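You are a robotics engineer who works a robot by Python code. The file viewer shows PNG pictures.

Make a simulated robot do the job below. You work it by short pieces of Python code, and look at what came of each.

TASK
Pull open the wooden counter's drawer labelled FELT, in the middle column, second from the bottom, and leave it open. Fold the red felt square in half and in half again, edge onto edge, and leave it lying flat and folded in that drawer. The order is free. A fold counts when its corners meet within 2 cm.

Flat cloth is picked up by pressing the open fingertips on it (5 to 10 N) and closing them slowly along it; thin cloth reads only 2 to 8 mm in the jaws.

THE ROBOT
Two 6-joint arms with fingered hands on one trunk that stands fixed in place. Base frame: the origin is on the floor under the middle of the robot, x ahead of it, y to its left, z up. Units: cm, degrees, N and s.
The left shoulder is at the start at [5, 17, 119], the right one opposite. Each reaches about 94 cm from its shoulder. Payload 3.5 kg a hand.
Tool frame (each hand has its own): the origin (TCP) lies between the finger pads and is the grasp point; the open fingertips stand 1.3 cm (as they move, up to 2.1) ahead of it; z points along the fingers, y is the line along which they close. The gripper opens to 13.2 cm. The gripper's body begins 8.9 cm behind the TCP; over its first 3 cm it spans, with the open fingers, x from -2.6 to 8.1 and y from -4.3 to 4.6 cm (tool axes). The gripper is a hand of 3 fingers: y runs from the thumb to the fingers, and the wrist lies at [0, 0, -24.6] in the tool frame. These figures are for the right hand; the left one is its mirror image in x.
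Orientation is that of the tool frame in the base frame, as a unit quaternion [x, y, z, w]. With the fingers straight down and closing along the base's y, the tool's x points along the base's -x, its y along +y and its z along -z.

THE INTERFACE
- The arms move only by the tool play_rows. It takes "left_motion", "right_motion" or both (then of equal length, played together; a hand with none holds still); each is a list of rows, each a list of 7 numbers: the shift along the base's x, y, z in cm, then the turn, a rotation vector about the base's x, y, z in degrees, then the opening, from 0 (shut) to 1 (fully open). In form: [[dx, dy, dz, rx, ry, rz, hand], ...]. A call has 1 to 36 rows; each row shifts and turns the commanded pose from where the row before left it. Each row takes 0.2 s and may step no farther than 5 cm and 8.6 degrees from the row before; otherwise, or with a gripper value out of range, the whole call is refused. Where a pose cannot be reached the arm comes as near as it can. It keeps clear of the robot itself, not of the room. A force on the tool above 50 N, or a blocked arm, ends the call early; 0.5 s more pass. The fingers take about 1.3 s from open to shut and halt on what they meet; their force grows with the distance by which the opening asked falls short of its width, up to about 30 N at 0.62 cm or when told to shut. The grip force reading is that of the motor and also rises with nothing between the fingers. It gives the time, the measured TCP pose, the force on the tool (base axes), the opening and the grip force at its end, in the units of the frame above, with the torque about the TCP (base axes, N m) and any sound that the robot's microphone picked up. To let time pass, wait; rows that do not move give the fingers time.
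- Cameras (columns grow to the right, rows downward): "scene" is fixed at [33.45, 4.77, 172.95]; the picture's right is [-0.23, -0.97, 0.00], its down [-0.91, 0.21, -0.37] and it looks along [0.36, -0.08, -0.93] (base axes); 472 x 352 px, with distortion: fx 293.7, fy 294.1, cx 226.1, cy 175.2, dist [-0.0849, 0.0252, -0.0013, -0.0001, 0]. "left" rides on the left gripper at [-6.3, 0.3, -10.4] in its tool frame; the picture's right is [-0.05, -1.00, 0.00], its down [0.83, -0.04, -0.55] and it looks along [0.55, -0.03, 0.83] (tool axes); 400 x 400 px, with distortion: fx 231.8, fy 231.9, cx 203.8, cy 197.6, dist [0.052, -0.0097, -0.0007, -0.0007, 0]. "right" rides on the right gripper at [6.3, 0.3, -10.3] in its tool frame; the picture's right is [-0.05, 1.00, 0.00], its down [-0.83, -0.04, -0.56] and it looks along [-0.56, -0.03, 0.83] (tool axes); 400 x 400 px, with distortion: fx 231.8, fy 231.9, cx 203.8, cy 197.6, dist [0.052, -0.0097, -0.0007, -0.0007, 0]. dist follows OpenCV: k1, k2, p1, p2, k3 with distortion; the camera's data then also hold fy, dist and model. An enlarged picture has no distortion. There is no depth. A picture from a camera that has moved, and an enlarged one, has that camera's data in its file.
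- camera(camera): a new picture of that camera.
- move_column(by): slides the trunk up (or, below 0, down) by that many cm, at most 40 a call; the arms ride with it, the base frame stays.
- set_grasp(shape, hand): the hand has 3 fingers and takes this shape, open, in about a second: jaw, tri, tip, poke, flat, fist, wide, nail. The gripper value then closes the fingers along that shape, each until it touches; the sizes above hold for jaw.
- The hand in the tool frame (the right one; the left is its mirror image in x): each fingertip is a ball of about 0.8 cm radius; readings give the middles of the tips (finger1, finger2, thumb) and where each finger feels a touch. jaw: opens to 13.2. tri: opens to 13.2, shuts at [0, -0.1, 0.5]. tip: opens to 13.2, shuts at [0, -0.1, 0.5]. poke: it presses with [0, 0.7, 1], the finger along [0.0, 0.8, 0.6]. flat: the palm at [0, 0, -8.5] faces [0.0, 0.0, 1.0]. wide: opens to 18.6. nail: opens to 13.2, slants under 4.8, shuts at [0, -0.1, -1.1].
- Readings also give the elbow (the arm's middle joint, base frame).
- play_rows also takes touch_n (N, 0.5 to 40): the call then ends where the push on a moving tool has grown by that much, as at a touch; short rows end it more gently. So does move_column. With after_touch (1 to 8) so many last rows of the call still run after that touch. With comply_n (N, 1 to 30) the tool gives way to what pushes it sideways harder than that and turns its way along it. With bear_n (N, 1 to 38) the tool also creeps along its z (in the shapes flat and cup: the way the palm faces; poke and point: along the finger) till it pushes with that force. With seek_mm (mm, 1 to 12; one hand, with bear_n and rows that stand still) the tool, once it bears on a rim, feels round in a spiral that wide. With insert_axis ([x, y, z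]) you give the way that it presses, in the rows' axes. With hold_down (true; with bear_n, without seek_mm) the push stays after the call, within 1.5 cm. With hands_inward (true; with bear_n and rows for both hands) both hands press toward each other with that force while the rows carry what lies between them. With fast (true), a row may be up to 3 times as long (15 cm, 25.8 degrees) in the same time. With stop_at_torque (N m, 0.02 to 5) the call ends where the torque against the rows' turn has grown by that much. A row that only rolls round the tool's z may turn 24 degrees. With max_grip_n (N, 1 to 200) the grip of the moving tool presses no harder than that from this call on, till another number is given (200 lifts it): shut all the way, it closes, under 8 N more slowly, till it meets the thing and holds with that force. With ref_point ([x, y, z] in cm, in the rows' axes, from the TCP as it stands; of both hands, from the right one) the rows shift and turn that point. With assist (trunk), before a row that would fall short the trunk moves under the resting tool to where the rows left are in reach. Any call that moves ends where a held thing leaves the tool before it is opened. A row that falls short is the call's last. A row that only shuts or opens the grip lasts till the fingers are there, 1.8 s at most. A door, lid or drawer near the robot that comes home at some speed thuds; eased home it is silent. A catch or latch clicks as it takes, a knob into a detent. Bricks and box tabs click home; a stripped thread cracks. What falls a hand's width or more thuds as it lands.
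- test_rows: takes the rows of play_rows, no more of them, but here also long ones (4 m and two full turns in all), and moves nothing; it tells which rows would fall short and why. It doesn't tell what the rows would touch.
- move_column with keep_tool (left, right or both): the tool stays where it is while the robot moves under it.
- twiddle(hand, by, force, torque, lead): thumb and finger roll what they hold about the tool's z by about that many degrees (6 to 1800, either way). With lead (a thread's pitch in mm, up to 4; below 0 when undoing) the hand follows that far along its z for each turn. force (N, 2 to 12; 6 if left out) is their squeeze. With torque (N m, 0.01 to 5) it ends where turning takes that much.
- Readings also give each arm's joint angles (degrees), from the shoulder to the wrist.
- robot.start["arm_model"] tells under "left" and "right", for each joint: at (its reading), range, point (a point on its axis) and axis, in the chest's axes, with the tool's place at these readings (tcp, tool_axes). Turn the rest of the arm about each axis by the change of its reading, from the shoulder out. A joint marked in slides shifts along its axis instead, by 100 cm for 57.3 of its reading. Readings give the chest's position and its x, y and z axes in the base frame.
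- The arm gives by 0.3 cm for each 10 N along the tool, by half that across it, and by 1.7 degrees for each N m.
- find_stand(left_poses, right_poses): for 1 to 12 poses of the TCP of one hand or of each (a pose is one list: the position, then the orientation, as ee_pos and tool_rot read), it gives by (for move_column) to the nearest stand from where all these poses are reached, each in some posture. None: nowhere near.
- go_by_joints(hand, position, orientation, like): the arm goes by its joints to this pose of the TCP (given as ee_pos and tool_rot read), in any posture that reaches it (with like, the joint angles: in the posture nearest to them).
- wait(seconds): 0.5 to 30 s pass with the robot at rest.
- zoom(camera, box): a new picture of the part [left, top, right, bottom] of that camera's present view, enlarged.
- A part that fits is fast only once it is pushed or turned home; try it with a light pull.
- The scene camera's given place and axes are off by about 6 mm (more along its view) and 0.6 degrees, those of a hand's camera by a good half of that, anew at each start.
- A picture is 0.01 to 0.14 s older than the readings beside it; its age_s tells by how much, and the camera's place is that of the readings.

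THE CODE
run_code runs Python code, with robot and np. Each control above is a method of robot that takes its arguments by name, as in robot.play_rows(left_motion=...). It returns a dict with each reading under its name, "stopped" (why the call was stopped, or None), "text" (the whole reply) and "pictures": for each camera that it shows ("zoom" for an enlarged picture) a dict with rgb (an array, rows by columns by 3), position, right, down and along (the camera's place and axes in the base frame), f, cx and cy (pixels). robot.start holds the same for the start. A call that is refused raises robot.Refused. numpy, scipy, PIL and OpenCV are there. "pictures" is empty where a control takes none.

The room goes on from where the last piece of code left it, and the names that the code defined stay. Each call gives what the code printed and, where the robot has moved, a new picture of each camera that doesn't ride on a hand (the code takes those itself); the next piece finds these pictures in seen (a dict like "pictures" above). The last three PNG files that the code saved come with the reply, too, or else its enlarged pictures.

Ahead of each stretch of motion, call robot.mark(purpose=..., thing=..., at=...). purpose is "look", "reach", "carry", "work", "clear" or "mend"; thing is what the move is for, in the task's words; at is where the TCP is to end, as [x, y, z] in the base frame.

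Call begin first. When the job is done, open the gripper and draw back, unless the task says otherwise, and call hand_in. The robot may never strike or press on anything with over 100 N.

Request:
begin()

```text
The code runs in /workdir/runs/start0.
clock: 0.0
left_ee_pos: [55.18, 18.54, 110.13]
left_tool_rot: [0.0, 1.0, 0.0, 0.0]
left_contact_force: [-0.7, 0.1, -1.0]
left_ft_torque: [-0.02, -0.01, -0.01]
left_opening: 13.18
left_grasp_force: 0.3
left_shape: jaw
left_fingertips: [[-1.19, 7.35, 0.49], [1.21, 7.41, 0.53], [-0.03, -7.55, 0.4]]
left_joint angles: [1.7, 107.6, 0.0, 6.1, 0.0, -107.6, 88.3]
left_elbow: [45.72, 17.98, 131.98]
right_ee_pos: [60.3, -30.17, 106.39]
right_tool_rot: [0.0, 1.0, 0.0, 0.0]
right_contact_force: [0.0, 0.0, -0.2]
right_ft_torque: [0.01, -0.03, 0.01]
right_opening: 13.18
right_grasp_force: 0.1
right_shape: jaw
right_fingertips: [[1.23, 7.32, 0.46], [-1.19, 7.45, 0.46], [0.0, -7.49, 0.45]]
right_joint angles: [13.5, 102.0, 0.0, 9.2, 0.0, -102.0, -103.5]
right_elbow: [50.58, -27.85, 129.07]
trunk travel left (down, up): [-67.5, 3.5]
chest position: [0.14, 0.01, 118.87]
chest axes: [[1.0, 0.0, -0.001], [0.0, 1.0, 0.0001], [0.001, -0.0001, 1.0]]
at 0 s; pictures: scene
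```

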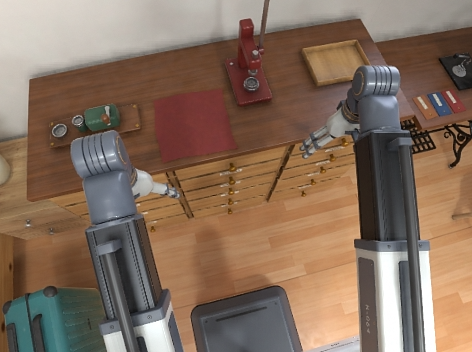

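```python
from PIL import Image
import json
print(robot.start.keys())
print(json.dumps(robot.start["arm_model"],default=str)[:4000])
p=robot.start['pictures']['scene']
print({k:v for k,v in p.items() if k!='rgb'})
def save(pic,name,scale=1):
    im=Image.fromarray(pic['rgb'].astype('uint8'))
    if scale!=1: im=im.resize((int(im.width*scale),int(im.height*scale)),Image.LANCZOS)
    im.save(name)
z=robot.zoom(camera='scene',box=[140,70,320,230])['pictures']['zoom']
print({k:v for k,v in z.items() if k!='rgb'}, z['rgb'].shape)
save(z,'z.png')
l=robot.camera(camera='left')['pictures']['left']; save(l,'l.png',2)
r=robot.camera(camera='right')['pictures']['right']; save(r,'r.png',2)
print({k:v for k,v in l.items() if k!='rgb'})
```

```text
dict_keys(['stopped', 'text', 'clock', 'left_ee_pos', 'left_tool_rot', 'left_contact_force', 'left_ft_torque', 'left_opening', 'left_grasp_force', 'left_shape', 'left_fingertips', 'left_joint angles', 'left_elbow', 'right_ee_pos', 'right_tool_rot', 'right_contact_force', 'right_ft_torque', 'right_opening', 'right_grasp_force', 'right_shape', 'right_fingertips', 'right_joint angles', 'right_elbow', 'trunk travel left (down, up)', 'chest position', 'chest axes', 'pictures', 'arm_model'])
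{"left": {"at": [1.65, 107.57, 0.0, 6.06, -0.01, -107.56, 88.33], "range": [[-107.0, 107.0], [38.0, 138.0], [0.0, 0.0], [0.0, 16.0], [-164.0, 164.0], [-115.0, 115.0], [-172.0, 172.0]], "point": [[4.9, 17.02, -12.92], [4.88, 17.02, 0.08], [33.46, 17.84, 9.16], [45.44, 18.19, 12.97], [45.44, 18.19, 12.97], [54.96, 18.47, 16.0], [54.97, 18.47, 9.5]], "axis": [[-0.001, 0.0001, 1.0], [0.0288, -0.9996, 0.0002], [0.0, 0.0, 0.0], [0.9527, 0.0275, 0.3028], [-0.9527, -0.0275, -0.3028], [0.0289, -0.9996, 0.0], [-0.0011, -0.0001, 1.0]], "slides": [false, false, false, true, false, false, false], "tcp": [54.99, 18.47, -8.64], "tool_axes": [[-1.0, 0.0003, -0.0011], [0.0003, 1.0, 0.0001], [0.0011, 0.0001, -1.0]]}, "right": {"at": [13.55, 102.03, 0.0, 9.2, 0.0, -102.03, -103.55], "range": [[-107.0, 107.0], [38.0, 138.0], [0.0, 0.0], [0.0, 16.0], [-164.0, 164.0], [-115.0, 115.0], [-172.0, 172.0]], "point": [[4.9, -16.98, -12.92], [4.88, -16.98, 0.08], [33.4, -23.85, 6.36], [50.58, -27.99, 10.15], [50.58, -27.99, 10.15], [60.08, -30.28, 12.24], [60.09, -30.28, 5.74]], "axis": [[0.001, -0.0001, -1.0], [-0.2342, -0.9722, -0.0001], [0.0, 0.0, 0.0], [0.9506, -0.2291, 0.2094], [0.9506, -0.2291, 0.2094], [-0.2342, -0.9722, -0.0001], [0.001, -0.0002, -1.0]], "slides": [false, false, false, true, false, false, false], "tcp": [60.11, -30.29, -12.39], "tool_axes": [[-1.0, 0.0, -0.001], [0.0, 1.0, -0.0002], [0.001, -0.0002, -1.0]]}}
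{'position': array([ 33.45,   4.77, 172.95]), 'right': array([-0.2298, -0.9732,  0.    ]), 'down': array([-0.9059,  0.2139, -0.3654]), 'along': array([ 0.3556, -0.084 , -0.9309]), 'f': 293.7, 'cx': 226.1, 'cy': 175.2, 'fy': 294.1, 'dist': array([-0.0849,  0.0252, -0.0013, -0.0001,  0.    ]), 'model': 'radial', 'age_s': 0.058}
{'position': array([ 33.45,   4.77, 172.95]), 'right': array([-0.2298, -0.9732,  0.    ]), 'down': array([-0.9059,  0.2139, -0.3654]), 'along': array([ 0.3556, -0.084 , -0.9309]), 'f': 634.8, 'cx': 227.1, 'cy': 231.0, 'age_s': 0.058} (351, 472, 3)
{'position': array([ 61.47,  18.83, 120.47]), 'right': array([ 5.230e-02, -9.987e-01, -2.000e-04]), 'down': array([-0.8299, -0.0435,  0.5562]), 'along': array([-0.5555, -0.0289, -0.8311]), 'f': 231.8, 'cx': 203.8, 'cy': 197.6, 'fy': 231.9, 'dist': array([ 0.052 , -0.0097, -0.0007, -0.0007,  0.    ]), 'model': 'radial', 'age_s': 0.026}
at 0 s; pictures: z.png, l.png, r.png
```

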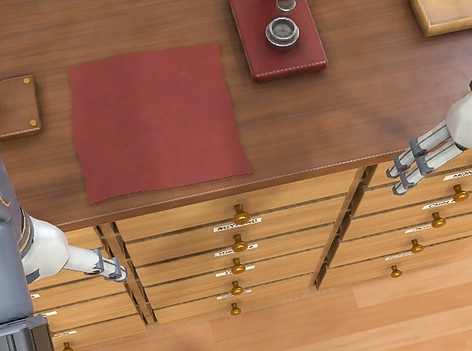

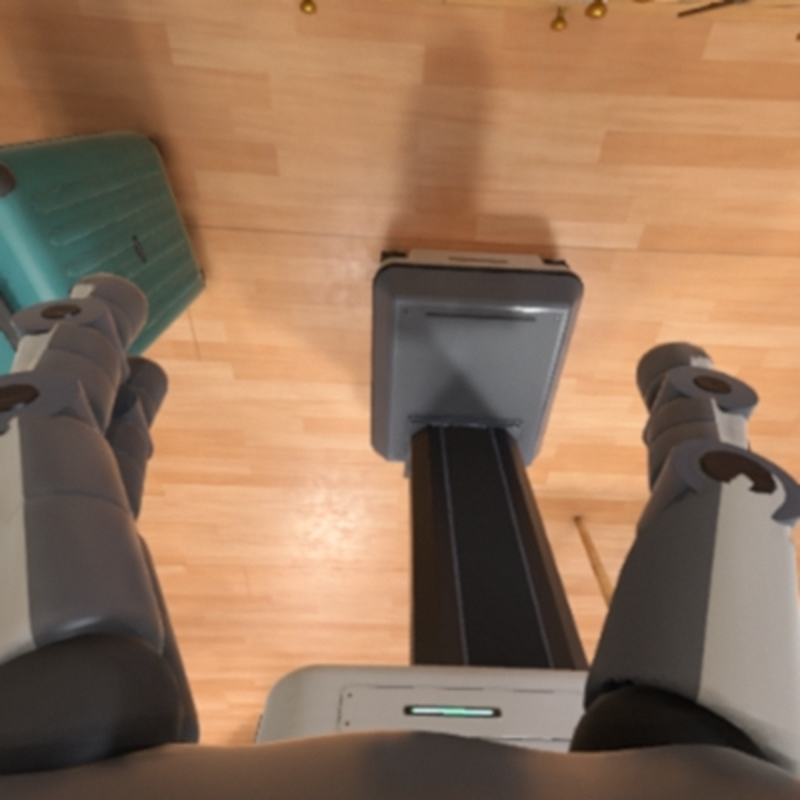

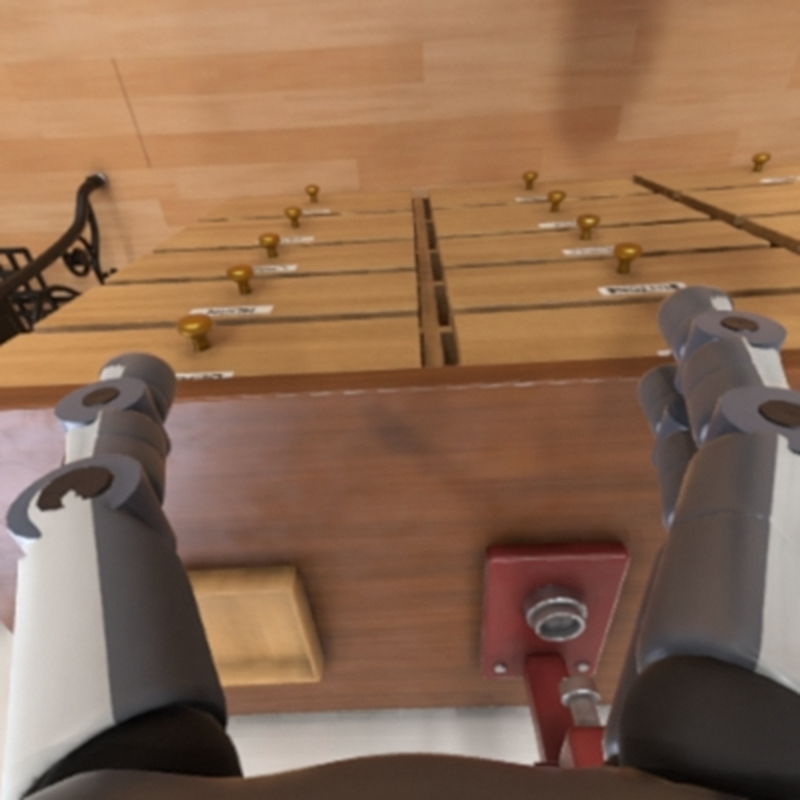

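```python
import cv2
from scipy.spatial.transform import Rotation as Rot
def ray(pic,u,v):
    f=pic['f']; fy=pic.get('fy',f)
    if 'dist' in pic and pic['dist'] is not None:
        K=np.array([[f,0,pic['cx']],[0,fy,pic['cy']],[0,0,1.]])
        xy=cv2.undistortPoints(np.array([[[u,v]]],float),K,np.array(pic['dist'],float))[0,0]
    else: xy=np.array([(u-pic['cx'])/f,(v-pic['cy'])/fy])
    d=xy[0]*np.array(pic['right'])+xy[1]*np.array(pic['down'])+np.array(pic['along'])
    return np.array(pic['position'],float),d/np.linalg.norm(d)
def onz(pic,u,v,z):
    o,d=ray(pic,u,v); return o+d*(z-o[2])/d[2]
def tri(*rs):
    A=np.zeros((3,3));b=np.zeros(3)
    for o,d in rs:
        M=np.eye(3)-np.outer(d,d);A+=M;b+=M@o
    p=np.linalg.solve(A,b)
    return p,[round(float(np.linalg.norm(np.cross(p-o,d))),2) for o,d in rs]
def proj(pic,P):
    P=np.atleast_2d(np.array(P,float))-np.array(pic['position'])
    c=np.stack([P@np.array(pic['right']),P@np.array(pic['down']),P@np.array(pic['along'])],1)
    f=pic['f']; fy=pic.get('fy',f)
    K=np.array([[f,0,pic['cx']],[0,fy,pic['cy']],[0,0,1.]])
    d=np.array(pic['dist'],float) if pic.get('dist') is not None else np.zeros(5)
    return cv2.projectPoints(c,np.zeros(3),np.zeros(3),K,d)[0][:,0]
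def zoom(cam,box): return robot.zoom(camera=cam,box=box)['pictures']['zoom']
z1=zoom('scene',[195,150,275,220]); save(z1,'z1.png',2)
z2=zoom('right',[240,60,360,180]); save(z2,'z2.png',2)
z3=zoom('scene',[140,75,260,175]); save(z3,'z3.png',2)
print(z1['rgb'].shape,z2['rgb'].shape,z3['rgb'].shape)
```

```text
(351, 472, 3) (400, 400, 3) (351, 472, 3)
at 0 s; pictures: z1.png, z2.png, z3.png
```

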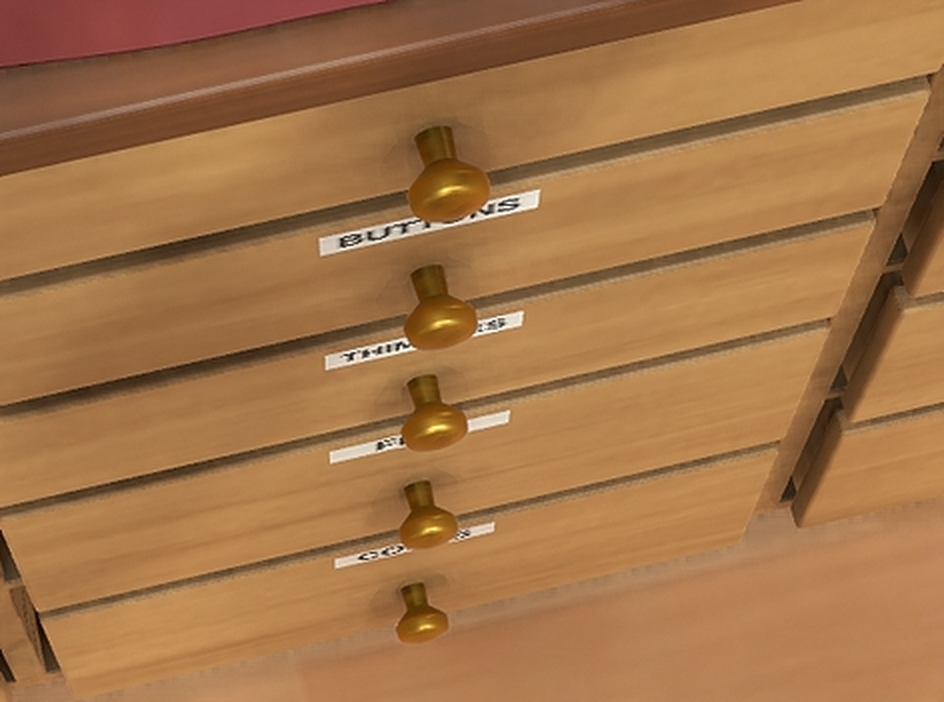

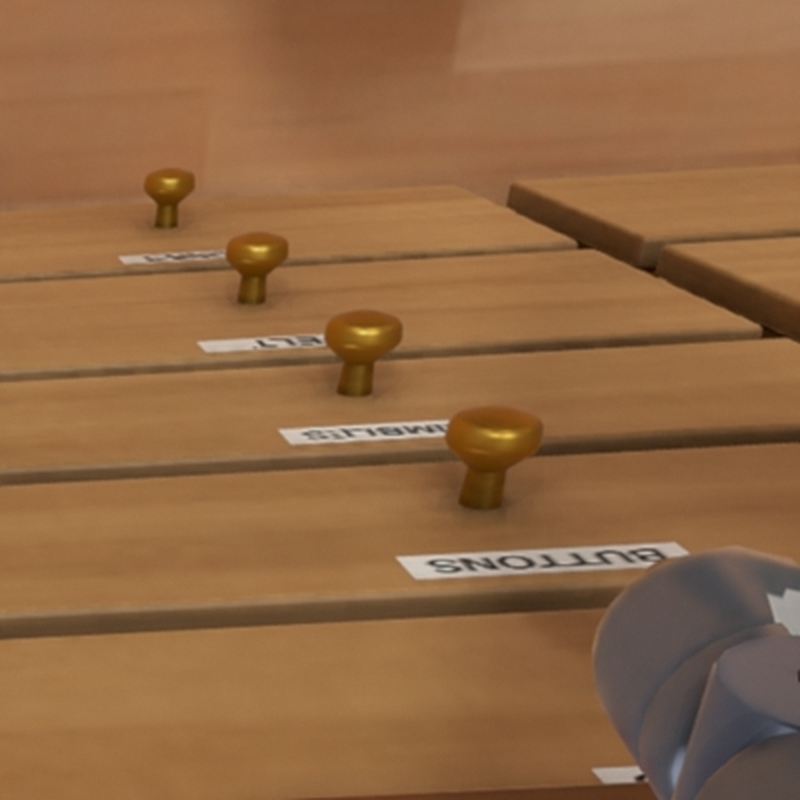

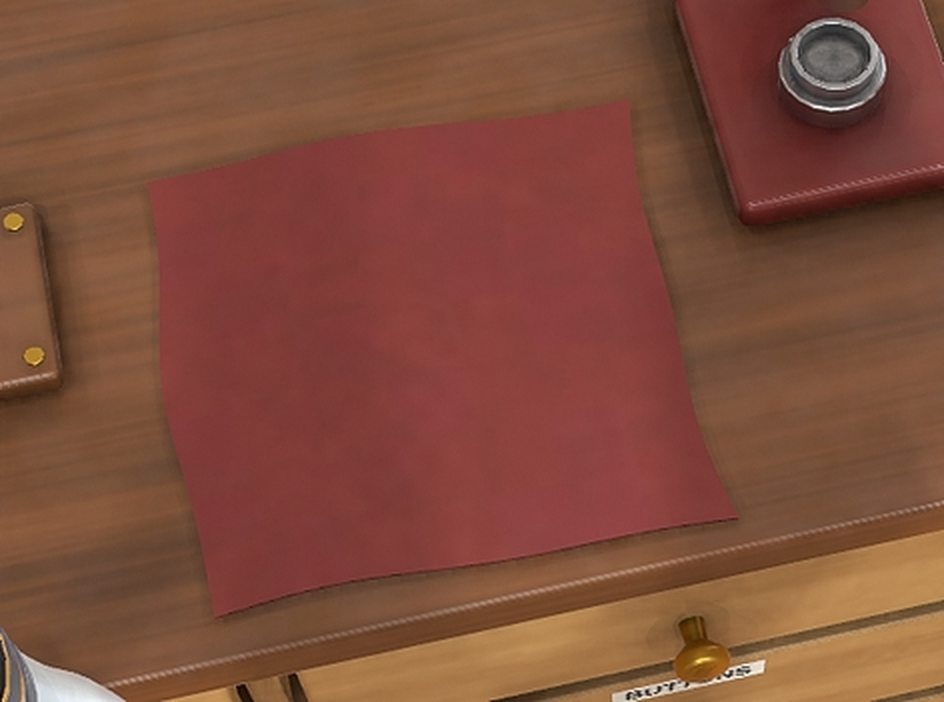

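```python
S=robot.camera(camera='scene')['pictures']['scene']
def h(u,v,s=2): return ((u+.5)/s-.5,(v+.5)/s-.5)
ks=[(440,320),(434,426),(428,526),(422,624)]
kr=[(494,436),(364,334),(257,252),(169,185)]
for a,b in zip(ks,kr):
    print('knob',tri(ray(z1,*h(*a)),ray(z2,*h(*b))))
bs=[(427,272),(422,382),(417,487),(412,589)]
br=[(482,500),(354,388),(251,298),(166,222)]
for a,b in zip(bs,br):
    print('base',tri(ray(z1,*h(*a)),ray(z2,*h(*b))))
# label corners
print('lab',tri(ray(z1,*h(540,190)),ray(z2,*h(414,579))),tri(ray(z1,*h(539,207)),ray(z2,*h(397,557))))
z4=zoom('right',[220,250,340,370]); save(z4,'z4.png',2)
z5=zoom('scene',[210,40,300,120]); save(z5,'z5.png',2)
z6=zoom('scene',[20,90,160,210]); save(z6,'z6.png',2)
```

```text
knob (array([71.04550089, -6.52943268, 64.69359603]), [0.43, 0.43])
knob (array([70.97602121, -6.54306596, 51.37700819]), [0.48, 0.48])
knob (array([70.98378269, -6.5862984 , 35.44495588]), [0.58, 0.58])
knob (array([70.99221778, -6.59939201, 16.04913541]), [0.64, 0.64])
base (array([73.17751918, -6.4946639 , 64.65948981]), [0.39, 0.39])
base (array([73.16873986, -6.51943268, 51.07817206]), [0.47, 0.47])
base (array([73.16039574, -6.53622935, 35.07243412]), [0.55, 0.55])
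base (array([73.08089113, -6.53517402, 15.7706106 ]), [0.66, 0.66])
lab (array([ 73.32364656, -10.79031028,  70.59934794]), [0.29, 0.29]) (array([ 73.22165723, -10.81349055,  69.07089668]), [0.32, 0.32])
at 0 s; pictures: z4.png, z5.png, z6.png
```

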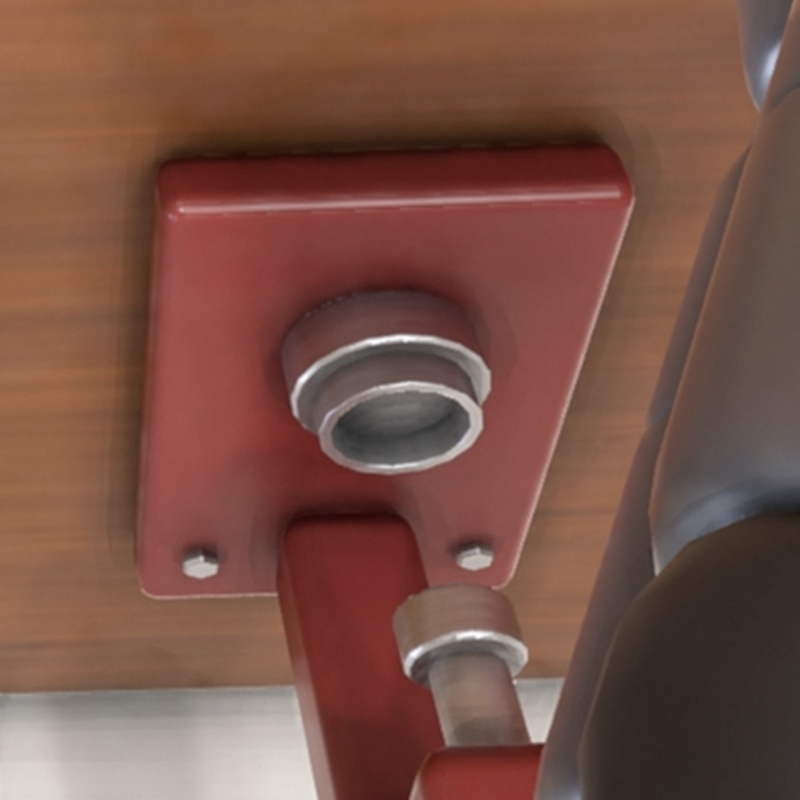

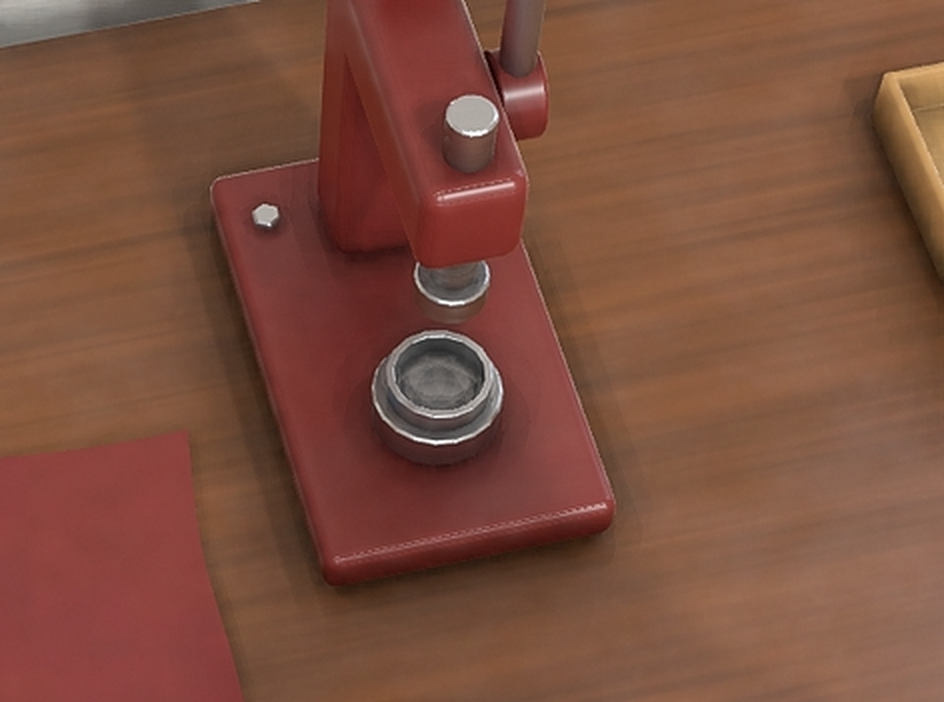

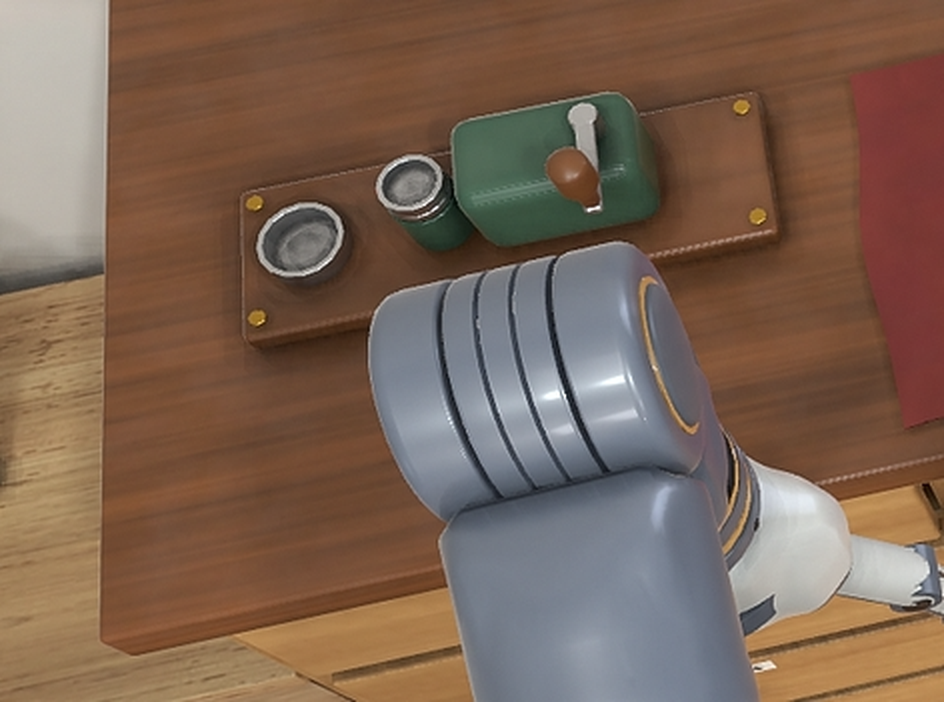

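```python
R0=r
print('die',tri(ray(z5,*h(436,375)),ray(z4,*h(400,427))))
print('bolt',tri(ray(z5,*h(265,214)),ray(z4,*h(474,558))))
print('base front L top',tri(ray(z5,*h(335,560)),ray(z4,*h(620,192))))
print('base front R top',tri(ray(z5,*h(603,503)),ray(z4,*h(180,210))))
print('base front L bot',tri(ray(z5,*h(332,585)),ray(z4,*h(608,144))))
print('base front R bot',tri(ray(z5,*h(608,528)),ray(z4,*h(166,160))))
for zt in (86,88,90):
    print(zt)
    for c in [(148,184),(629,100),(738,518),(216,617)]: print('  felt',onz(z3,*h(*c),zt).round(1))
    for c in [(150,684),(940,503)]: print('  edge',onz(z3,*h(*c),zt).round(1))
    for c in [(260,392),(620,377)]: print('  edgeR',onz(R0,*h(*c),zt).round(1))
```

```text
die (array([ 94.87809243, -18.48140273,  93.03392241]), [0.1, 0.1])
bolt (array([105.94369002, -14.26005109,  91.0357417 ]), [0.07, 0.07])
base front L top (array([ 89.01704392, -12.93506843,  90.42408992]), [0.05, 0.05])
base front R top (array([ 89.54683644, -24.16543047,  90.03039035]), [0.05, 0.05])
base front L bot (array([ 88.77013631, -12.80376865,  89.11170968]), [0.06, 0.06])
base front R bot (array([ 89.12563169, -24.4050034 ,  88.79416911]), [0.0, 0.0])
86
  felt [100.4  15.6  86. ]
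  felt [99.8 -9.4 86. ]
  felt [75. -9. 86.]
  felt [75.6 16.  86. ]
  edge [73.  19.4 86. ]
  edge [ 73.5 -18.6  86. ]
  edgeR [ 73.3 -42.6  86. ]
  edgeR [ 73.4 -14.7  86. ]
88
  felt [98.8 15.4 88. ]
  felt [98.3 -9.1 88. ]
  felt [74.  -8.7 88. ]
  felt [74.6 15.7 88. ]
  edge [72.  19.1 88. ]
  edge [ 72.6 -18.1  88. ]
  edgeR [ 72.  -41.8  88. ]
  edgeR [ 72.1 -15.7  88. ]
90
  felt [97.3 15.1 90. ]
  felt [96.7 -8.8 90. ]
  felt [73.1 -8.4 90. ]
  felt [73.7 15.4 90. ]
  edge [71.1 18.8 90. ]
  edge [ 71.7 -17.6  90. ]
  edgeR [ 70.8 -41.   90. ]
  edgeR [ 70.8 -16.7  90. ]
at 0 s; pictures: none, as the robot has not moved
```

```python
Rdown=Rot.from_quat([0,1,0,0])
def Rx(a): return Rot.from_euler('x',a,degrees=True)
def Ry(a): return Rot.from_euler('y',a,degrees=True)
def Rz(a): return Rot.from_euler('z',a,degrees=True)
def pose(p,R): return list(map(float,p))+list(map(float,R.as_quat()))
Rk=Ry(-62)*Rdown
print(Rk.as_matrix().round(2))
for xe in (48,45,42):
    print(xe,robot.find_stand(left_poses=[pose([x,-6.5,35.4],Rk) for x in (70.5,60,xe)])['text'])
Rf=lambda t: Ry(-t)*Rz(-90)*Rdown
for t,x in [(10,77),(25,84),(30,85),(35,87),(45,90),(65,96)]:
    print(t,x,robot.find_stand(left_poses=[pose([x,13.5,89.5],Rf(t))],right_poses=[pose([x,-6.7,89.5],Rf(t))])['text'])
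print(onz(S,240,290,25),onz(S,240,290,30))
z7=zoom('scene',[150,130,330,265])
for c in [(5,513),(40,612),(780,443),(830,320)]:
    o,d=ray(z1,*h(*c)); print(o+d*(73.2-o[0])/d[0])
for c in [(408,188),(490,184),(401,428),(467,424),(400,527),(457,524)]:
    o,d=ray(z1,*h(*c)); print(o+d*(71-o[0])/d[0])
```

```text
[[-0.47  0.    0.88]
 [ 0.    1.    0.  ]
 [-0.88  0.   -0.47]]
48 by: -40.0
45 by: -40.0
42 by: -40.0
10 77 by: None
25 84 by: None
30 85 by: None
35 87 by: None
45 90 by: None
65 96 by: None
[31.49338629 -1.5581867  25.        ] [31.55951045 -1.34432436 30.        ]
[73.2        12.630519   47.26661945]
[73.2        12.95170799 30.05019125]
[ 73.2        -25.41382636  30.0909786 ]
[ 73.2        -25.37246369  48.34612917]
[71.         -4.98307066 80.14132952]
[71.         -7.92143677 78.88570201]
[71.         -4.89372164 53.65966605]
[71.         -7.83407517 52.13848527]
[71.         -4.93511991 38.4561148 ]
[71.         -7.76262393 36.72080059]
at 0 s; pictures: scene, 021_zoom.png
```

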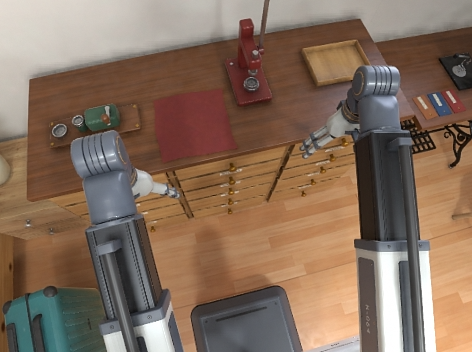

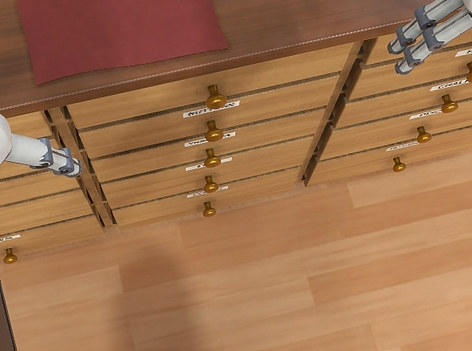

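```python
def fs(**k): return robot.find_stand(**k)['text'].replace('by: ','')
for yaw in (-90,0,180,90,45,135):
    Rf=lambda t: Ry(-t)*Rz(yaw)*Rdown
    out=[]
    for t,x in [(10,76),(20,77),(30,84),(35,85),(35,87),(45,90),(65,96)]:
        L=[pose([x,13.5,89.5],Rf(t))];Rr=[pose([x,-6.7,89.5],Ry(-t)*Rz(180-yaw)*Rdown)]
        out.append((t,x,fs(left_poses=L),fs(right_poses=Rr),fs(left_poses=L,right_poses=Rr)))
    print(yaw,out)
```

```text
-90 [(10, 76, 'None', 'None', 'None'), (20, 77, '0.0', '0.0', '0.0'), (30, 84, 'None', 'None', 'None'), (35, 85, '-10.0', 'None', 'None'), (35, 87, 'None', 'None', 'None'), (45, 90, 'None', 'None', 'None'), (65, 96, 'None', 'None', 'None')]
0 [(10, 76, 'None', 'None', 'None'), (20, 77, '0.0', '0.0', '0.0'), (30, 84, 'None', 'None', 'None'), (35, 85, '-10.0', 'None', 'None'), (35, 87, 'None', 'None', 'None'), (45, 90, 'None', 'None', 'None'), (65, 96, 'None', 'None', 'None')]
180 [(10, 76, 'None', 'None', 'None'), (20, 77, '0.0', '0.0', '0.0'), (30, 84, 'None', 'None', 'None'), (35, 85, '-10.0', 'None', 'None'), (35, 87, 'None', 'None', 'None'), (45, 90, 'None', 'None', 'None'), (65, 96, 'None', 'None', 'None')]
90 [(10, 76, 'None', 'None', 'None'), (20, 77, 'None', '0.0', 'None'), (30, 84, 'None', 'None', 'None'), (35, 85, 'None', 'None', 'None'), (35, 87, 'None', 'None', 'None'), (45, 90, 'None', 'None', 'None'), (65, 96, 'None', 'None', 'None')]
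45 [(10, 76, 'None', 'None', 'None'), (20, 77, '0.0', '0.0', '0.0'), (30, 84, 'None', 'None', 'None'), (35, 85, '-10.0', 'None', 'None'), (35, 87, 'None', 'None', 'None'), (45, 90, 'None', 'None', 'None'), (65, 96, 'None', 'None', 'None')]
135 [(10, 76, 'None', 'None', 'None'), (20, 77, '0.0', '0.0', '0.0'), (30, 84, 'None', 'None', 'None'), (35, 85, '-10.0', 'None', 'None'), (35, 87, 'None', 'None', 'None'), (45, 90, 'None', 'None', 'None'), (65, 96, 'None', 'None', 'None')]
at 0 s; pictures: scene
```

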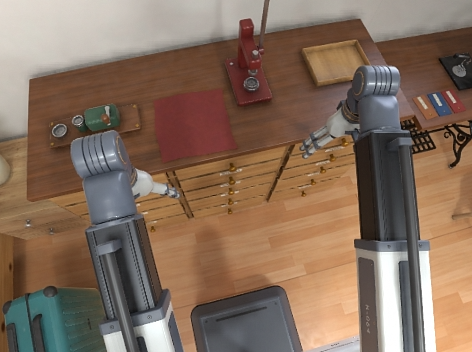

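```python
st=robot.start
def cur(hand,s=None):
    s=s or st
    return np.array(s[hand+'_ee_pos'],float),Rot.from_quat(s[hand+'_tool_rot'])
def row_to(p0,R0,p1,R1,g):
    return list(map(float,np.array(p1)-np.array(p0)))+list(map(float,(R1*R0.inv()).as_rotvec(degrees=True)))+[float(g)]
p0,R0_=cur('left')
for x in (70,72,73,74,75):
    t=robot.test_rows(left_motion=[row_to(p0,R0_,[x,17,94.3],Rdown,1)])
    print(x,t['text'])
print(t.keys())
```

```text
70 every row is in reach
left fingertips at the last pose, as now bent (base frame): [[71.1, 24.3, 93.9], [68.7, 24.3, 93.9], [69.9, 9.4, 94.0]]
72 every row is in reach
left fingertips at the last pose, as now bent (base frame): [[73.1, 24.3, 93.9], [70.7, 24.3, 93.9], [71.9, 9.4, 94.0]]
73 every row is in reach
left fingertips at the last pose, as now bent (base frame): [[74.1, 24.3, 93.9], [71.7, 24.3, 93.9], [72.9, 9.4, 94.0]]
74 every row is in reach
left fingertips at the last pose, as now bent (base frame): [[75.1, 24.3, 93.9], [72.7, 24.3, 93.9], [73.9, 9.4, 94.0]]
75 every row is in reach
left fingertips at the last pose, as now bent (base frame): [[76.1, 24.3, 93.9], [73.7, 24.3, 93.9], [74.9, 9.4, 94.0]]
dict_keys(['stopped', 'text', 'every row is in reach', 'left fingertips at the last pose, as now bent (base frame)', 'pictures'])
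at 0 s; pictures: scene
```

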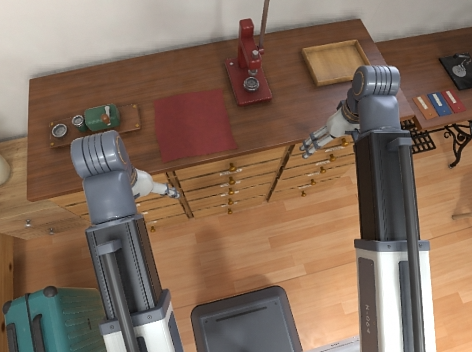

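```python
for x in (75.5,76,77):
    t=robot.test_rows(left_motion=[row_to(p0,R0_,[x,17,94.3],Rdown,1)])
    print(x,t['text'])
pr,Rr=cur('right')
for t_,x in [(15,76),(30,84),(35,86),(45,90)]:
    R_=Ry(-t_)*Rz(-90)*Rdown
    t=robot.test_rows(left_motion=[row_to(p0,R0_,[x,13.5,89.5],R_,1)],right_motion=[row_to(pr,Rr,[x,-6.7,89.5],R_,1)])
    print(t_,x,t['text'])
```

```text
75.5 left hand would fall short: row 1 (row 1: joint 3 at its end (1 is at the shoulder); short by 0.6 cm and 0.0 degrees; no clear posture reaches the last pose from here; it does with the tool turned by [0.0, -15.0, 0.0] degrees about the base axes; with assist the robot looks for a place from which the rows are in reach)
left fingertips at the last pose, as now bent (base frame): [[76.6, 24.3, 93.9], [74.2, 24.3, 93.9], [75.4, 9.4, 94.0]]
76 left hand would fall short: row 1 (row 1: joint 3 at its end (1 is at the shoulder); short by 1.2 cm and 0.0 degrees; no clear posture reaches the last pose from here; it does with the tool turned by [0.0, -15.0, 0.0] degrees about the base axes; with assist the robot looks for a place from which the rows are in reach)
left fingertips at the last pose, as now bent (base frame): [[77.1, 24.3, 93.9], [74.7, 24.3, 93.9], [75.9, 9.4, 94.0]]
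77 left hand would fall short: row 1 (row 1: joint 3 at its end (1 is at the shoulder); short by 2.4 cm and 0.0 degrees; no clear posture reaches the last pose from here; it does with the tool turned by [21.0, -21.0, 0.0] degrees about the base axes; with assist the robot looks for a place from which the rows are in reach)
left fingertips at the last pose, as now bent (base frame): [[78.1, 24.3, 93.9], [75.7, 24.3, 93.9], [76.9, 9.4, 94.0]]
15 76 every row is in reach
left fingertips at the last pose, as now bent (base frame): [[83.2, 12.2, 91.0], [83.2, 14.6, 91.0], [68.8, 13.4, 87.3]]
right fingertips at the last pose, as now bent (base frame): [[83.2, -5.6, 91.0], [83.2, -8.0, 91.0], [68.8, -6.8, 87.3]]
30 84 every row is in reach
left fingertips at the last pose, as now bent (base frame): [[90.6, 12.2, 92.9], [90.6, 14.6, 92.9], [77.6, 13.4, 85.5]]
right fingertips at the last pose, as now bent (base frame): [[90.6, -5.6, 92.8], [90.6, -8.0, 92.8], [77.6, -6.8, 85.5]]
35 86 every row is in reach
left fingertips at the last pose, as now bent (base frame): [[92.3, 12.2, 93.4], [92.3, 14.6, 93.4], [80.0, 13.4, 85.0]]
right fingertips at the last pose, as now bent (base frame): [[92.3, -5.6, 93.4], [92.3, -8.0, 93.4], [80.0, -6.8, 84.9]]
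45 90 every row is in reach
left fingertips at the last pose, as now bent (base frame): [[95.5, 12.2, 94.5], [95.5, 14.6, 94.5], [84.9, 13.4, 84.0]]
right fingertips at the last pose, as now bent (base frame): [[95.5, -5.6, 94.5], [95.5, -8.0, 94.5], [84.9, -6.8, 84.0]]
at 0 s; pictures: scene
```

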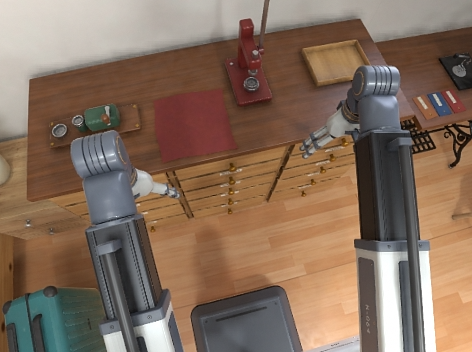

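```python
from scipy.spatial.transform import Slerp
from scipy.interpolate import CubicSpline, PchipInterpolator
def show(s,hands=('left','right')):
    print('t',s['clock'],'stopped',s['stopped'])
    for hd in hands:
        p,R=cur(hd,s)
        tips=[(p+R.apply(t)).round(1).tolist() for t in s[hd+'_fingertips']]
        print(hd,p,'z',R.as_matrix()[:,2].round(2),'y',R.as_matrix()[:,1].round(2),'F',s[hd+'_contact_force'],'op',s[hd+'_opening'],'gf',s[hd+'_grasp_force'],'\n   tips',tips,'tool',s[hd+'_fingertips'],'j',s[hd+'_joint angles'])
        for k in s:
            if k.startswith(hd) and 'touch' in k: print('  ',k,s[k])
    for k in s:
        if 'sound' in k: print(k,s[k])
def line(p0,R0,p1,R1,g0,g1,n,ease=True):
    ts=np.linspace(0,1,n+1)
    if ease: ts=0.5*ts+0.5*(ts*ts*(3-2*ts))
    sl=Slerp([0,1],Rot.concatenate([R0,R1]))
    return [(np.array(p0,float)+(np.array(p1,float)-np.array(p0,float))*t,sl(min(t,1)),g0+(g1-g0)*t) for t in ts[1:]]
def torows(p0,R0,seq):
    rows=[]
    for p,R,g in seq:
        rows.append(row_to(p0,R0,p,R,min(1,max(0,g))));p0,R0=p,R
    return rows
def chk(rows):
    a=np.array(rows); print(len(a),'rows; max step',np.linalg.norm(a[:,:3],axis=1).max().round(2),np.linalg.norm(a[:,3:6],axis=1).max().round(2))
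robot.mark(purpose='reach',thing='knob of the drawer labelled FELT',at=[70.4,-6.5,35.6])
st=robot.move_column(by=-40); show(st)
p0,R0_=cur('left')
Rk=Ry(-62)*Rdown
pre=np.array([70.5,-6.5,35.4])-Rk.apply([0,0,9])
rows=torows(p0,R0_,line(p0,R0_,pre,Rk,1,0.55,12)); chk(rows)
print(robot.test_rows(left_motion=rows+[row_to(pre,Rk,[70.5,-6.5,35.4],Rk,.5),[-28,0,0,0,0,0,0]])['text'])
r1=robot.camera(camera='right')['pictures']['right']; save(r1,'r.png',2)
```

```text
t 5.4 stopped None
left [55.19 18.44 70.12] z [ 0.  0. -1.] y [0. 1. 0.] F [0.6, 0.1, 0.0] op 13.18 gf 0.1 
   tips [[56.4, 25.8, 69.6], [54.0, 25.8, 69.6], [55.2, 10.9, 69.7]] tool [[-1.19, 7.35, 0.49], [1.21, 7.41, 0.53], [-0.03, -7.55, 0.4]] j [1.7, 107.6, 0.0, 6.1, 0.0, -107.6, 88.3]
right [ 60.32 -30.31  66.4 ] z [ 0.  0. -1.] y [0. 1. 0.] F [-0.1, -0.2, 1.1] op 13.18 gf 0.0 
   tips [[59.1, -23.0, 65.9], [61.5, -22.9, 65.9], [60.3, -37.8, 66.0]] tool [[1.23, 7.32, 0.46], [-1.19, 7.45, 0.46], [0.0, -7.49, 0.45]] j [13.6, 102.0, 0.0, 9.2, 0.0, -102.1, -103.6]
12 rows; max step 4.15 6.42
left hand would fall short: row 11, 12, 13, 14 (row 11: joint 6 at its end (1 is at the shoulder); short by 1.9 cm and 3.0 degrees; another posture of the arm reaches the last pose; with assist the robot looks for a place from which the rows are in reach)
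left fingertips at the last pose, as now bent (base frame): [[43.4, 0.9, 36.4], [42.3, 0.9, 34.2], [42.8, -14.0, 35.3]]
at 5 s; pictures: scene, r.png
```

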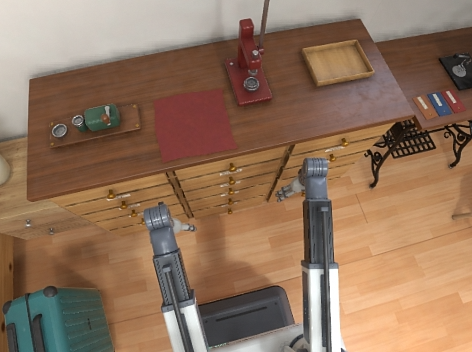

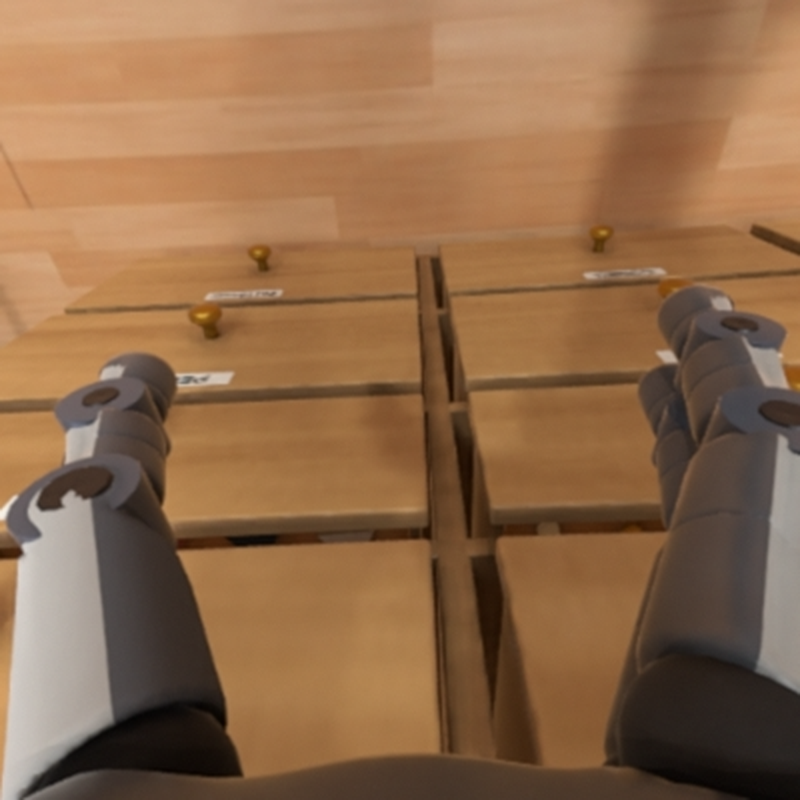

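```python
from scipy.optimize import least_squares
AM=robot.start['arm_model']
def fk(hand,q,chest):
    m=AM[hand]; R=Rot.identity(); t=np.zeros(3); pts=[]
    for i in range(7):
        ax=np.array(m['axis'][i],float); pt=np.array(m['point'][i],float); dq=q[i]-m['at'][i]
        pts.append(R.apply(pt)+t+chest)
        if np.linalg.norm(ax)<.5: continue
        ax/=np.linalg.norm(ax)
        if m['slides'][i]: t=t+R.apply(ax*dq*100/57.3)
        else:
            Ri=Rot.from_rotvec(ax*dq,degrees=True)
            t=t+R.apply(pt-Ri.apply(pt)); R=R*Ri
    return R.apply(m['tcp'])+t+chest, R*Rot.from_matrix(np.array(m['tool_axes']).T), pts
def ik(hand,p,R,q0,chest):
    idx=[0,1,3,4,5,6]
    def f(x):
        q=np.zeros(7);q[idx]=x
        pp,RR,_=fk(hand,q,chest)
        return np.r_[pp-p,(RR*R.inv()).as_rotvec(degrees=True)*.4,1e-3*(x-np.array(q0)[idx])]
    s=least_squares(f,np.array(q0,float)[idx]); q=np.zeros(7);q[idx]=s.x; return q
ch=np.array(st['chest position'],float); q0=np.array(st['left_joint angles'],float)
print(ch,fk('left',q0,ch)[0])
q1=ik('left',pre,Rk,[-33,52,0,5,-70,30,10],ch); print(q1.round(1))
q=q1
for x in (70.5,60,50,45,43):
    q=ik('left',np.array([x,-6.5,35.4]),Rk,q,ch); print(x,q.round(1))
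# path: wrist joints interpolated, TCP on a straight line
def wristpath(hand,q0,q1,p0,p1,ch,n,g0,g1,bow=np.zeros(3)):
    seq=[];q=q0.copy()
    ts=np.linspace(0,1,n+1)[1:]; ts=0.6*ts+0.4*ts*ts*(3-2*ts)
    for t in ts:
        qq=q0+(q1-q0)*t; p=p0+(p1-p0)*t+np.array(bow)*np.sin(np.pi*t)
        def f(x):
            z=qq.copy(); z[[0,1,3]]=x; return fk(hand,z,ch)[0]-p
        qq[[0,1,3]]=least_squares(f,qq[[0,1,3]]).x
        seq.append((p,fk(hand,qq,ch)[1],g0+(g1-g0)*t)); print(qq.round(0),p.round(1))
    return seq
seq=wristpath('left',q0,q1,p0,pre,ch,14,1,.55,bow=[5,0,0])
rows=torows(p0,R0_,seq); chk(rows)
print(robot.test_rows(left_motion=rows+[row_to(pre,Rk,[70.5,-6.5,35.4],Rk,.5),[-26,0,0,0,0,0,0]])['text'])
```

```text
[9.000e-02 2.000e-02 7.896e+01] [55.13268998 18.5312239  70.36739158]
[-33.3  56.9   0.    5.2  89.   29.   18.3]
70.5 [-28.3  57.1   0.    9.8  86.3  24.8  18.3]
60 [-35.3  51.8   0.    5.7  81.5  31.1  28.3]
50 [-45.4  45.9   0.    2.3  81.5  39.4  36.5]
45 [-52.2  42.9   0.    1.   83.8  44.6  40. ]
43 [-55.4  41.7   0.    0.6  85.2  46.8  41.3]
[   2.  106.    0.    5.    4. -101.   85.] [56.3 17.2 68.6]
[  3. 104.   0.   4.  10. -93.  81.] [57.6 15.7 66.8]
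[  4. 100.   0.   3.  16. -84.  76.] [59.1 14.1 64.8]
[  4.  96.   0.   2.  22. -73.  71.] [60.6 12.2 62.5]
[  4.  90.   0.   2.  29. -62.  65.] [61.9 10.2 60. ]
[  3.  84.   0.   1.  37. -51.  59.] [63.1  8.1 57.5]
[ -0.  78.   0.   1.  45. -39.  53.] [63.9  6.  54.9]
[ -4.  72.   0.   1.  52. -28.  47.] [64.3  3.8 52.3]
[ -9.  67.   0.   1.  60. -16.  41.] [64.4  1.8 49.7]
[-14.  63.   0.   2.  67.  -5.  36.] [64.3 -0.2 47.3]
[-20.  61.   0.   2.  73.   5.  31.] [63.9 -2.1 45. ]
[-25.  59.   0.   3.  79.  14.  26.] [63.4 -3.8 42.9]
[-30.  58.   0.   4.  85.  22.  22.] [63.  -5.3 41.1]
[-33.  57.   0.   5.  89.  29.  18.] [62.6 -6.5 39.6]
14 rows; max step 3.48 8.96
every row is in reach
left fingertips at the last pose, as now bent (base frame): [[45.4, 0.9, 36.4], [44.3, 0.9, 34.3], [44.8, -14.0, 35.4]]
at 5 s; pictures: scene
```

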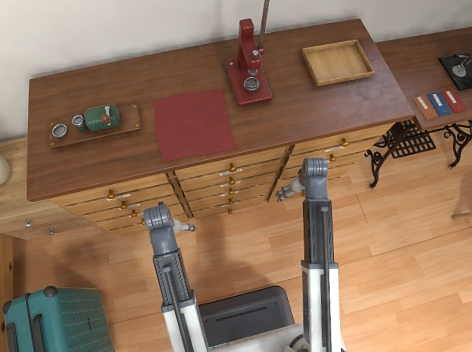

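```python
import io,contextlib
with contextlib.redirect_stdout(io.StringIO()):
    seq=wristpath('left',q0,q1,p0,pre,ch,16,1,.55,bow=[4.5,0,0])
rows=torows(p0,R0_,seq); chk(rows)
t=robot.test_rows(left_motion=rows+[row_to(pre,Rk,[70.5,-6.5,35.4],Rk,.5),[-26,0,0,0,0,0,0]])['text']; print(t)
if t.startswith('every'):
    st=robot.play_rows(left_motion=rows); show(st,['left'])
    l1=robot.camera(camera='left')['pictures']['left']; save(l1,'l.png',2)
    print(proj(l1,[[71,-6.55,35.4],[73.2,-6.55,35.2]])*2)
```

```text
16 rows; max step 3.04 7.81
every row is in reach
left fingertips at the last pose, as now bent (base frame): [[45.4, 0.9, 36.3], [44.3, 0.9, 34.2], [44.8, -14.0, 35.3]]
t 9.6 stopped None
left [62.49 -6.53 39.77] z [ 0.88  0.   -0.47] y [0.   1.   0.01] F [0.1, 0.4, -0.4] op 7.18 gf 0.1 
   tips [[63.5, -2.2, 40.6], [62.4, -2.1, 38.6], [62.8, -11.0, 39.5]] tool [[-1.15, 4.36, 0.5], [1.1, 4.4, 0.47], [0.01, -4.47, 0.4]] j [-33.5, 57.2, 0.0, 5.1, 89.3, 29.2, 17.8]
[[404.88253472 255.30555773]
 [405.87622139 222.4518279 ]]
at 10 s; pictures: scene, l.png
```

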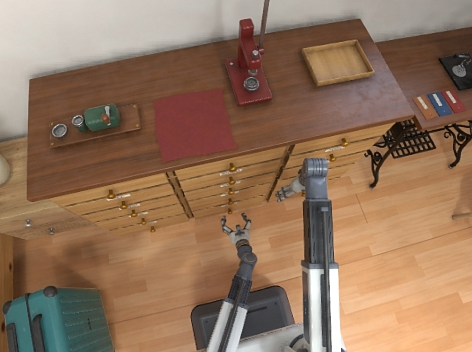

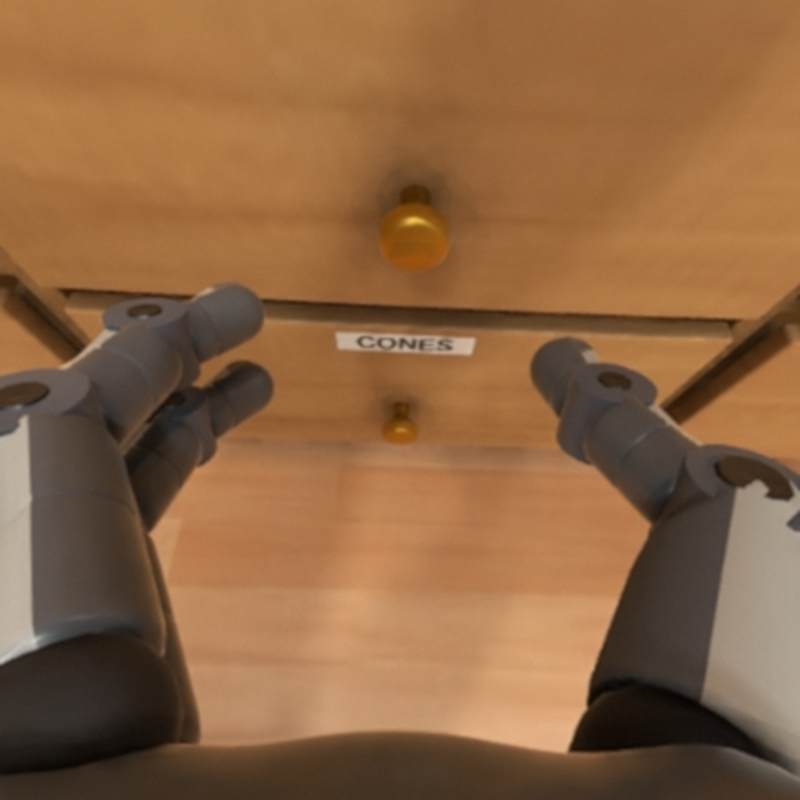

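```python
a=ray(l1,*h(414,236)); b=ray(z1,*h(428,526)); c=ray(z2,*h(257,252))
print(tri(a,b),tri(a,c),tri(a,b,c))
a2=ray(l1,*h(416,197)); print('base',tri(a2,ray(z1,*h(417,487)),ray(z2,*h(251,298))))
print('bottom knob',tri(ray(l1,*h(400,431)),ray(z1,*h(422,624)),ray(z2,*h(169,185))),tri(ray(l1,*h(400,431)),ray(r1,*h(601,233))))
ang=np.degrees(np.arccos(ray(l1,*h(379,236))[1]@ray(l1,*h(450,236))[1])); print(ang, 2.9/2/np.tan(np.radians(ang/2)), np.linalg.norm(tri(a,b,c)[0]-a[0]))
for uv in [(60,288),(735,319),(70,307),(730,338)]:
    o,d=ray(l1,*h(*uv)); print(o+d*(73.2-o[0])/d[0])
```

```text
(array([71.41811267, -6.6547289 , 36.08511047]), [0.22, 0.22]) (array([70.13455987, -7.0229411 , 37.17093155]), [0.21, 0.21]) (array([70.7595927 , -6.74948056, 36.57446394]), [0.15, 0.61, 0.64])
base (array([72.79257198, -6.763859  , 36.72109127]), [0.2, 0.62, 0.64])
bottom knob (array([70.89447826, -6.71151219, 16.84860913]), [0.16, 0.62, 0.7]) (array([70.76978403, -6.87812357, 16.99437879]), [0.2, 0.2])
8.232188748424711 20.149176131278434 19.881283825616073
[73.2        11.98490192 29.40314053]
[ 73.2        -25.41642871  29.35535072]
[73.2        12.41933482 27.77455935]
[ 73.2        -26.31060927  27.57375463]
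at 10 s; pictures: none, as the robot has not moved
```

```python
p0,R0_=cur('left')
G=np.array([70.85,-6.8,36.8])
rows=torows(p0,R0_,line(p0,R0_,G,Rk,.55,.42,6)); chk(rows)
robot.mark(purpose='reach',thing='knob of the drawer labelled FELT',at=G.tolist())
st=robot.play_rows(left_motion=rows,touch_n=6); show(st,['left'])
l2=robot.camera(camera='left')['pictures']['left']; save(l2,'l.png',2)
print(proj(l2,[[70.8,-6.8,36.6]])*2)
```

```text
6 rows; max step 1.81 0.07
t 13.9 stopped stopped in row 6 (left hand): the force on the tool changed by as much as was asked; the commanded pose now lies on the row's line, as far along as the tool got
left [70.48 -6.58 36.95] z [ 0.88 -0.   -0.47] y [-0.  1. -0.] F [-0.6, 0.6, 0.6] op 5.53 gf 0.0 
   tips [[71.6, -2.9, 37.7], [70.3, -3.0, 35.6], [70.8, -10.3, 36.7]] tool [[-1.19, 3.64, 0.61], [1.24, 3.62, 0.46], [0.02, -3.75, 0.42]] j [-28.3, 58.6, 0.0, 9.3, 89.6, 24.7, 14.9]
   left_touch [[-1.55, 3.6, 1.35], None, None]
[[410.15575929 376.42017744]]
at 14 s; pictures: scene, l.png
```

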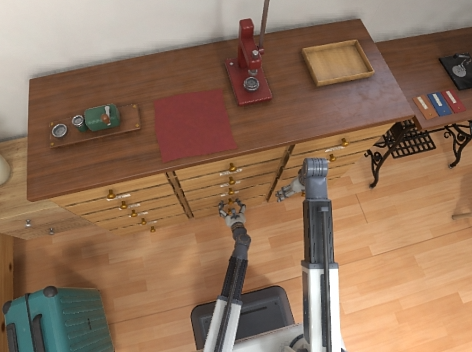

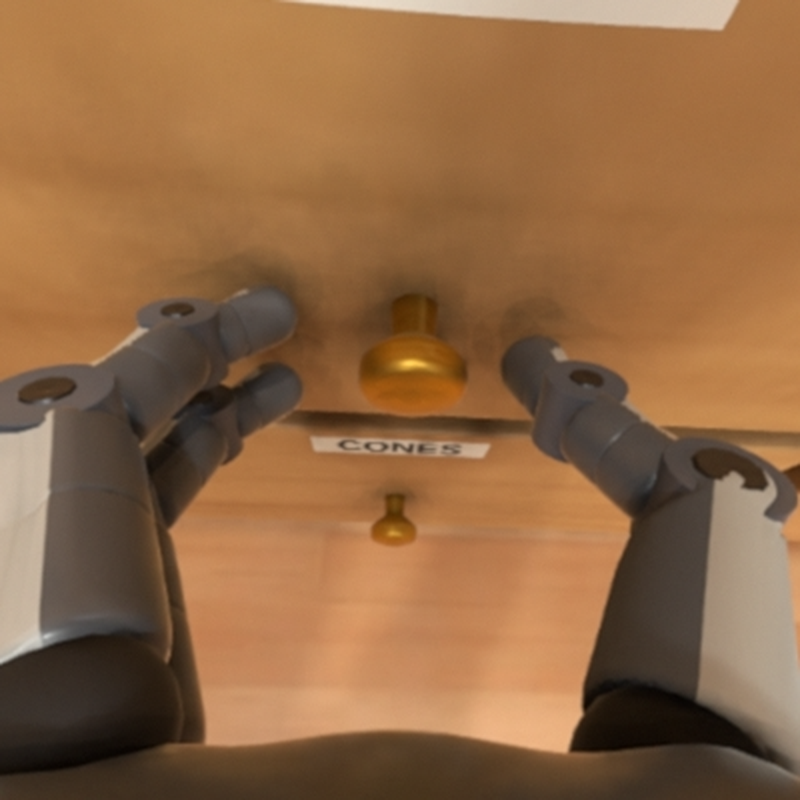

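```python
k,e=tri(ray(l1,*h(414,236)),ray(l2,*h(414,375))); print(k,e)
ang=np.degrees(np.arccos(ray(l2,*h(360,375))[1]@ray(l2,*h(468,375))[1])); print(2*np.linalg.norm(k-l2['position'])*np.sin(np.radians(ang/2)))
p,R=cur('left'); print(proj(l2,[p+R.apply(t) for t in st['left_fingertips']])*2)
print(tri(ray(l1,*h(416,195)),ray(l2,*h(415,308))))
```

```text
[70.82479878 -6.8697841  36.66786855] [0.02, 0.02]
2.905089688497317
[[261.69521065 320.96818638]
 [271.76284527 402.78611709]
 [540.45926366 378.31362377]]
(array([72.90795685, -6.87570037, 36.91881136]), [0.02, 0.02])
at 14 s; pictures: none, as the robot has not moved
```

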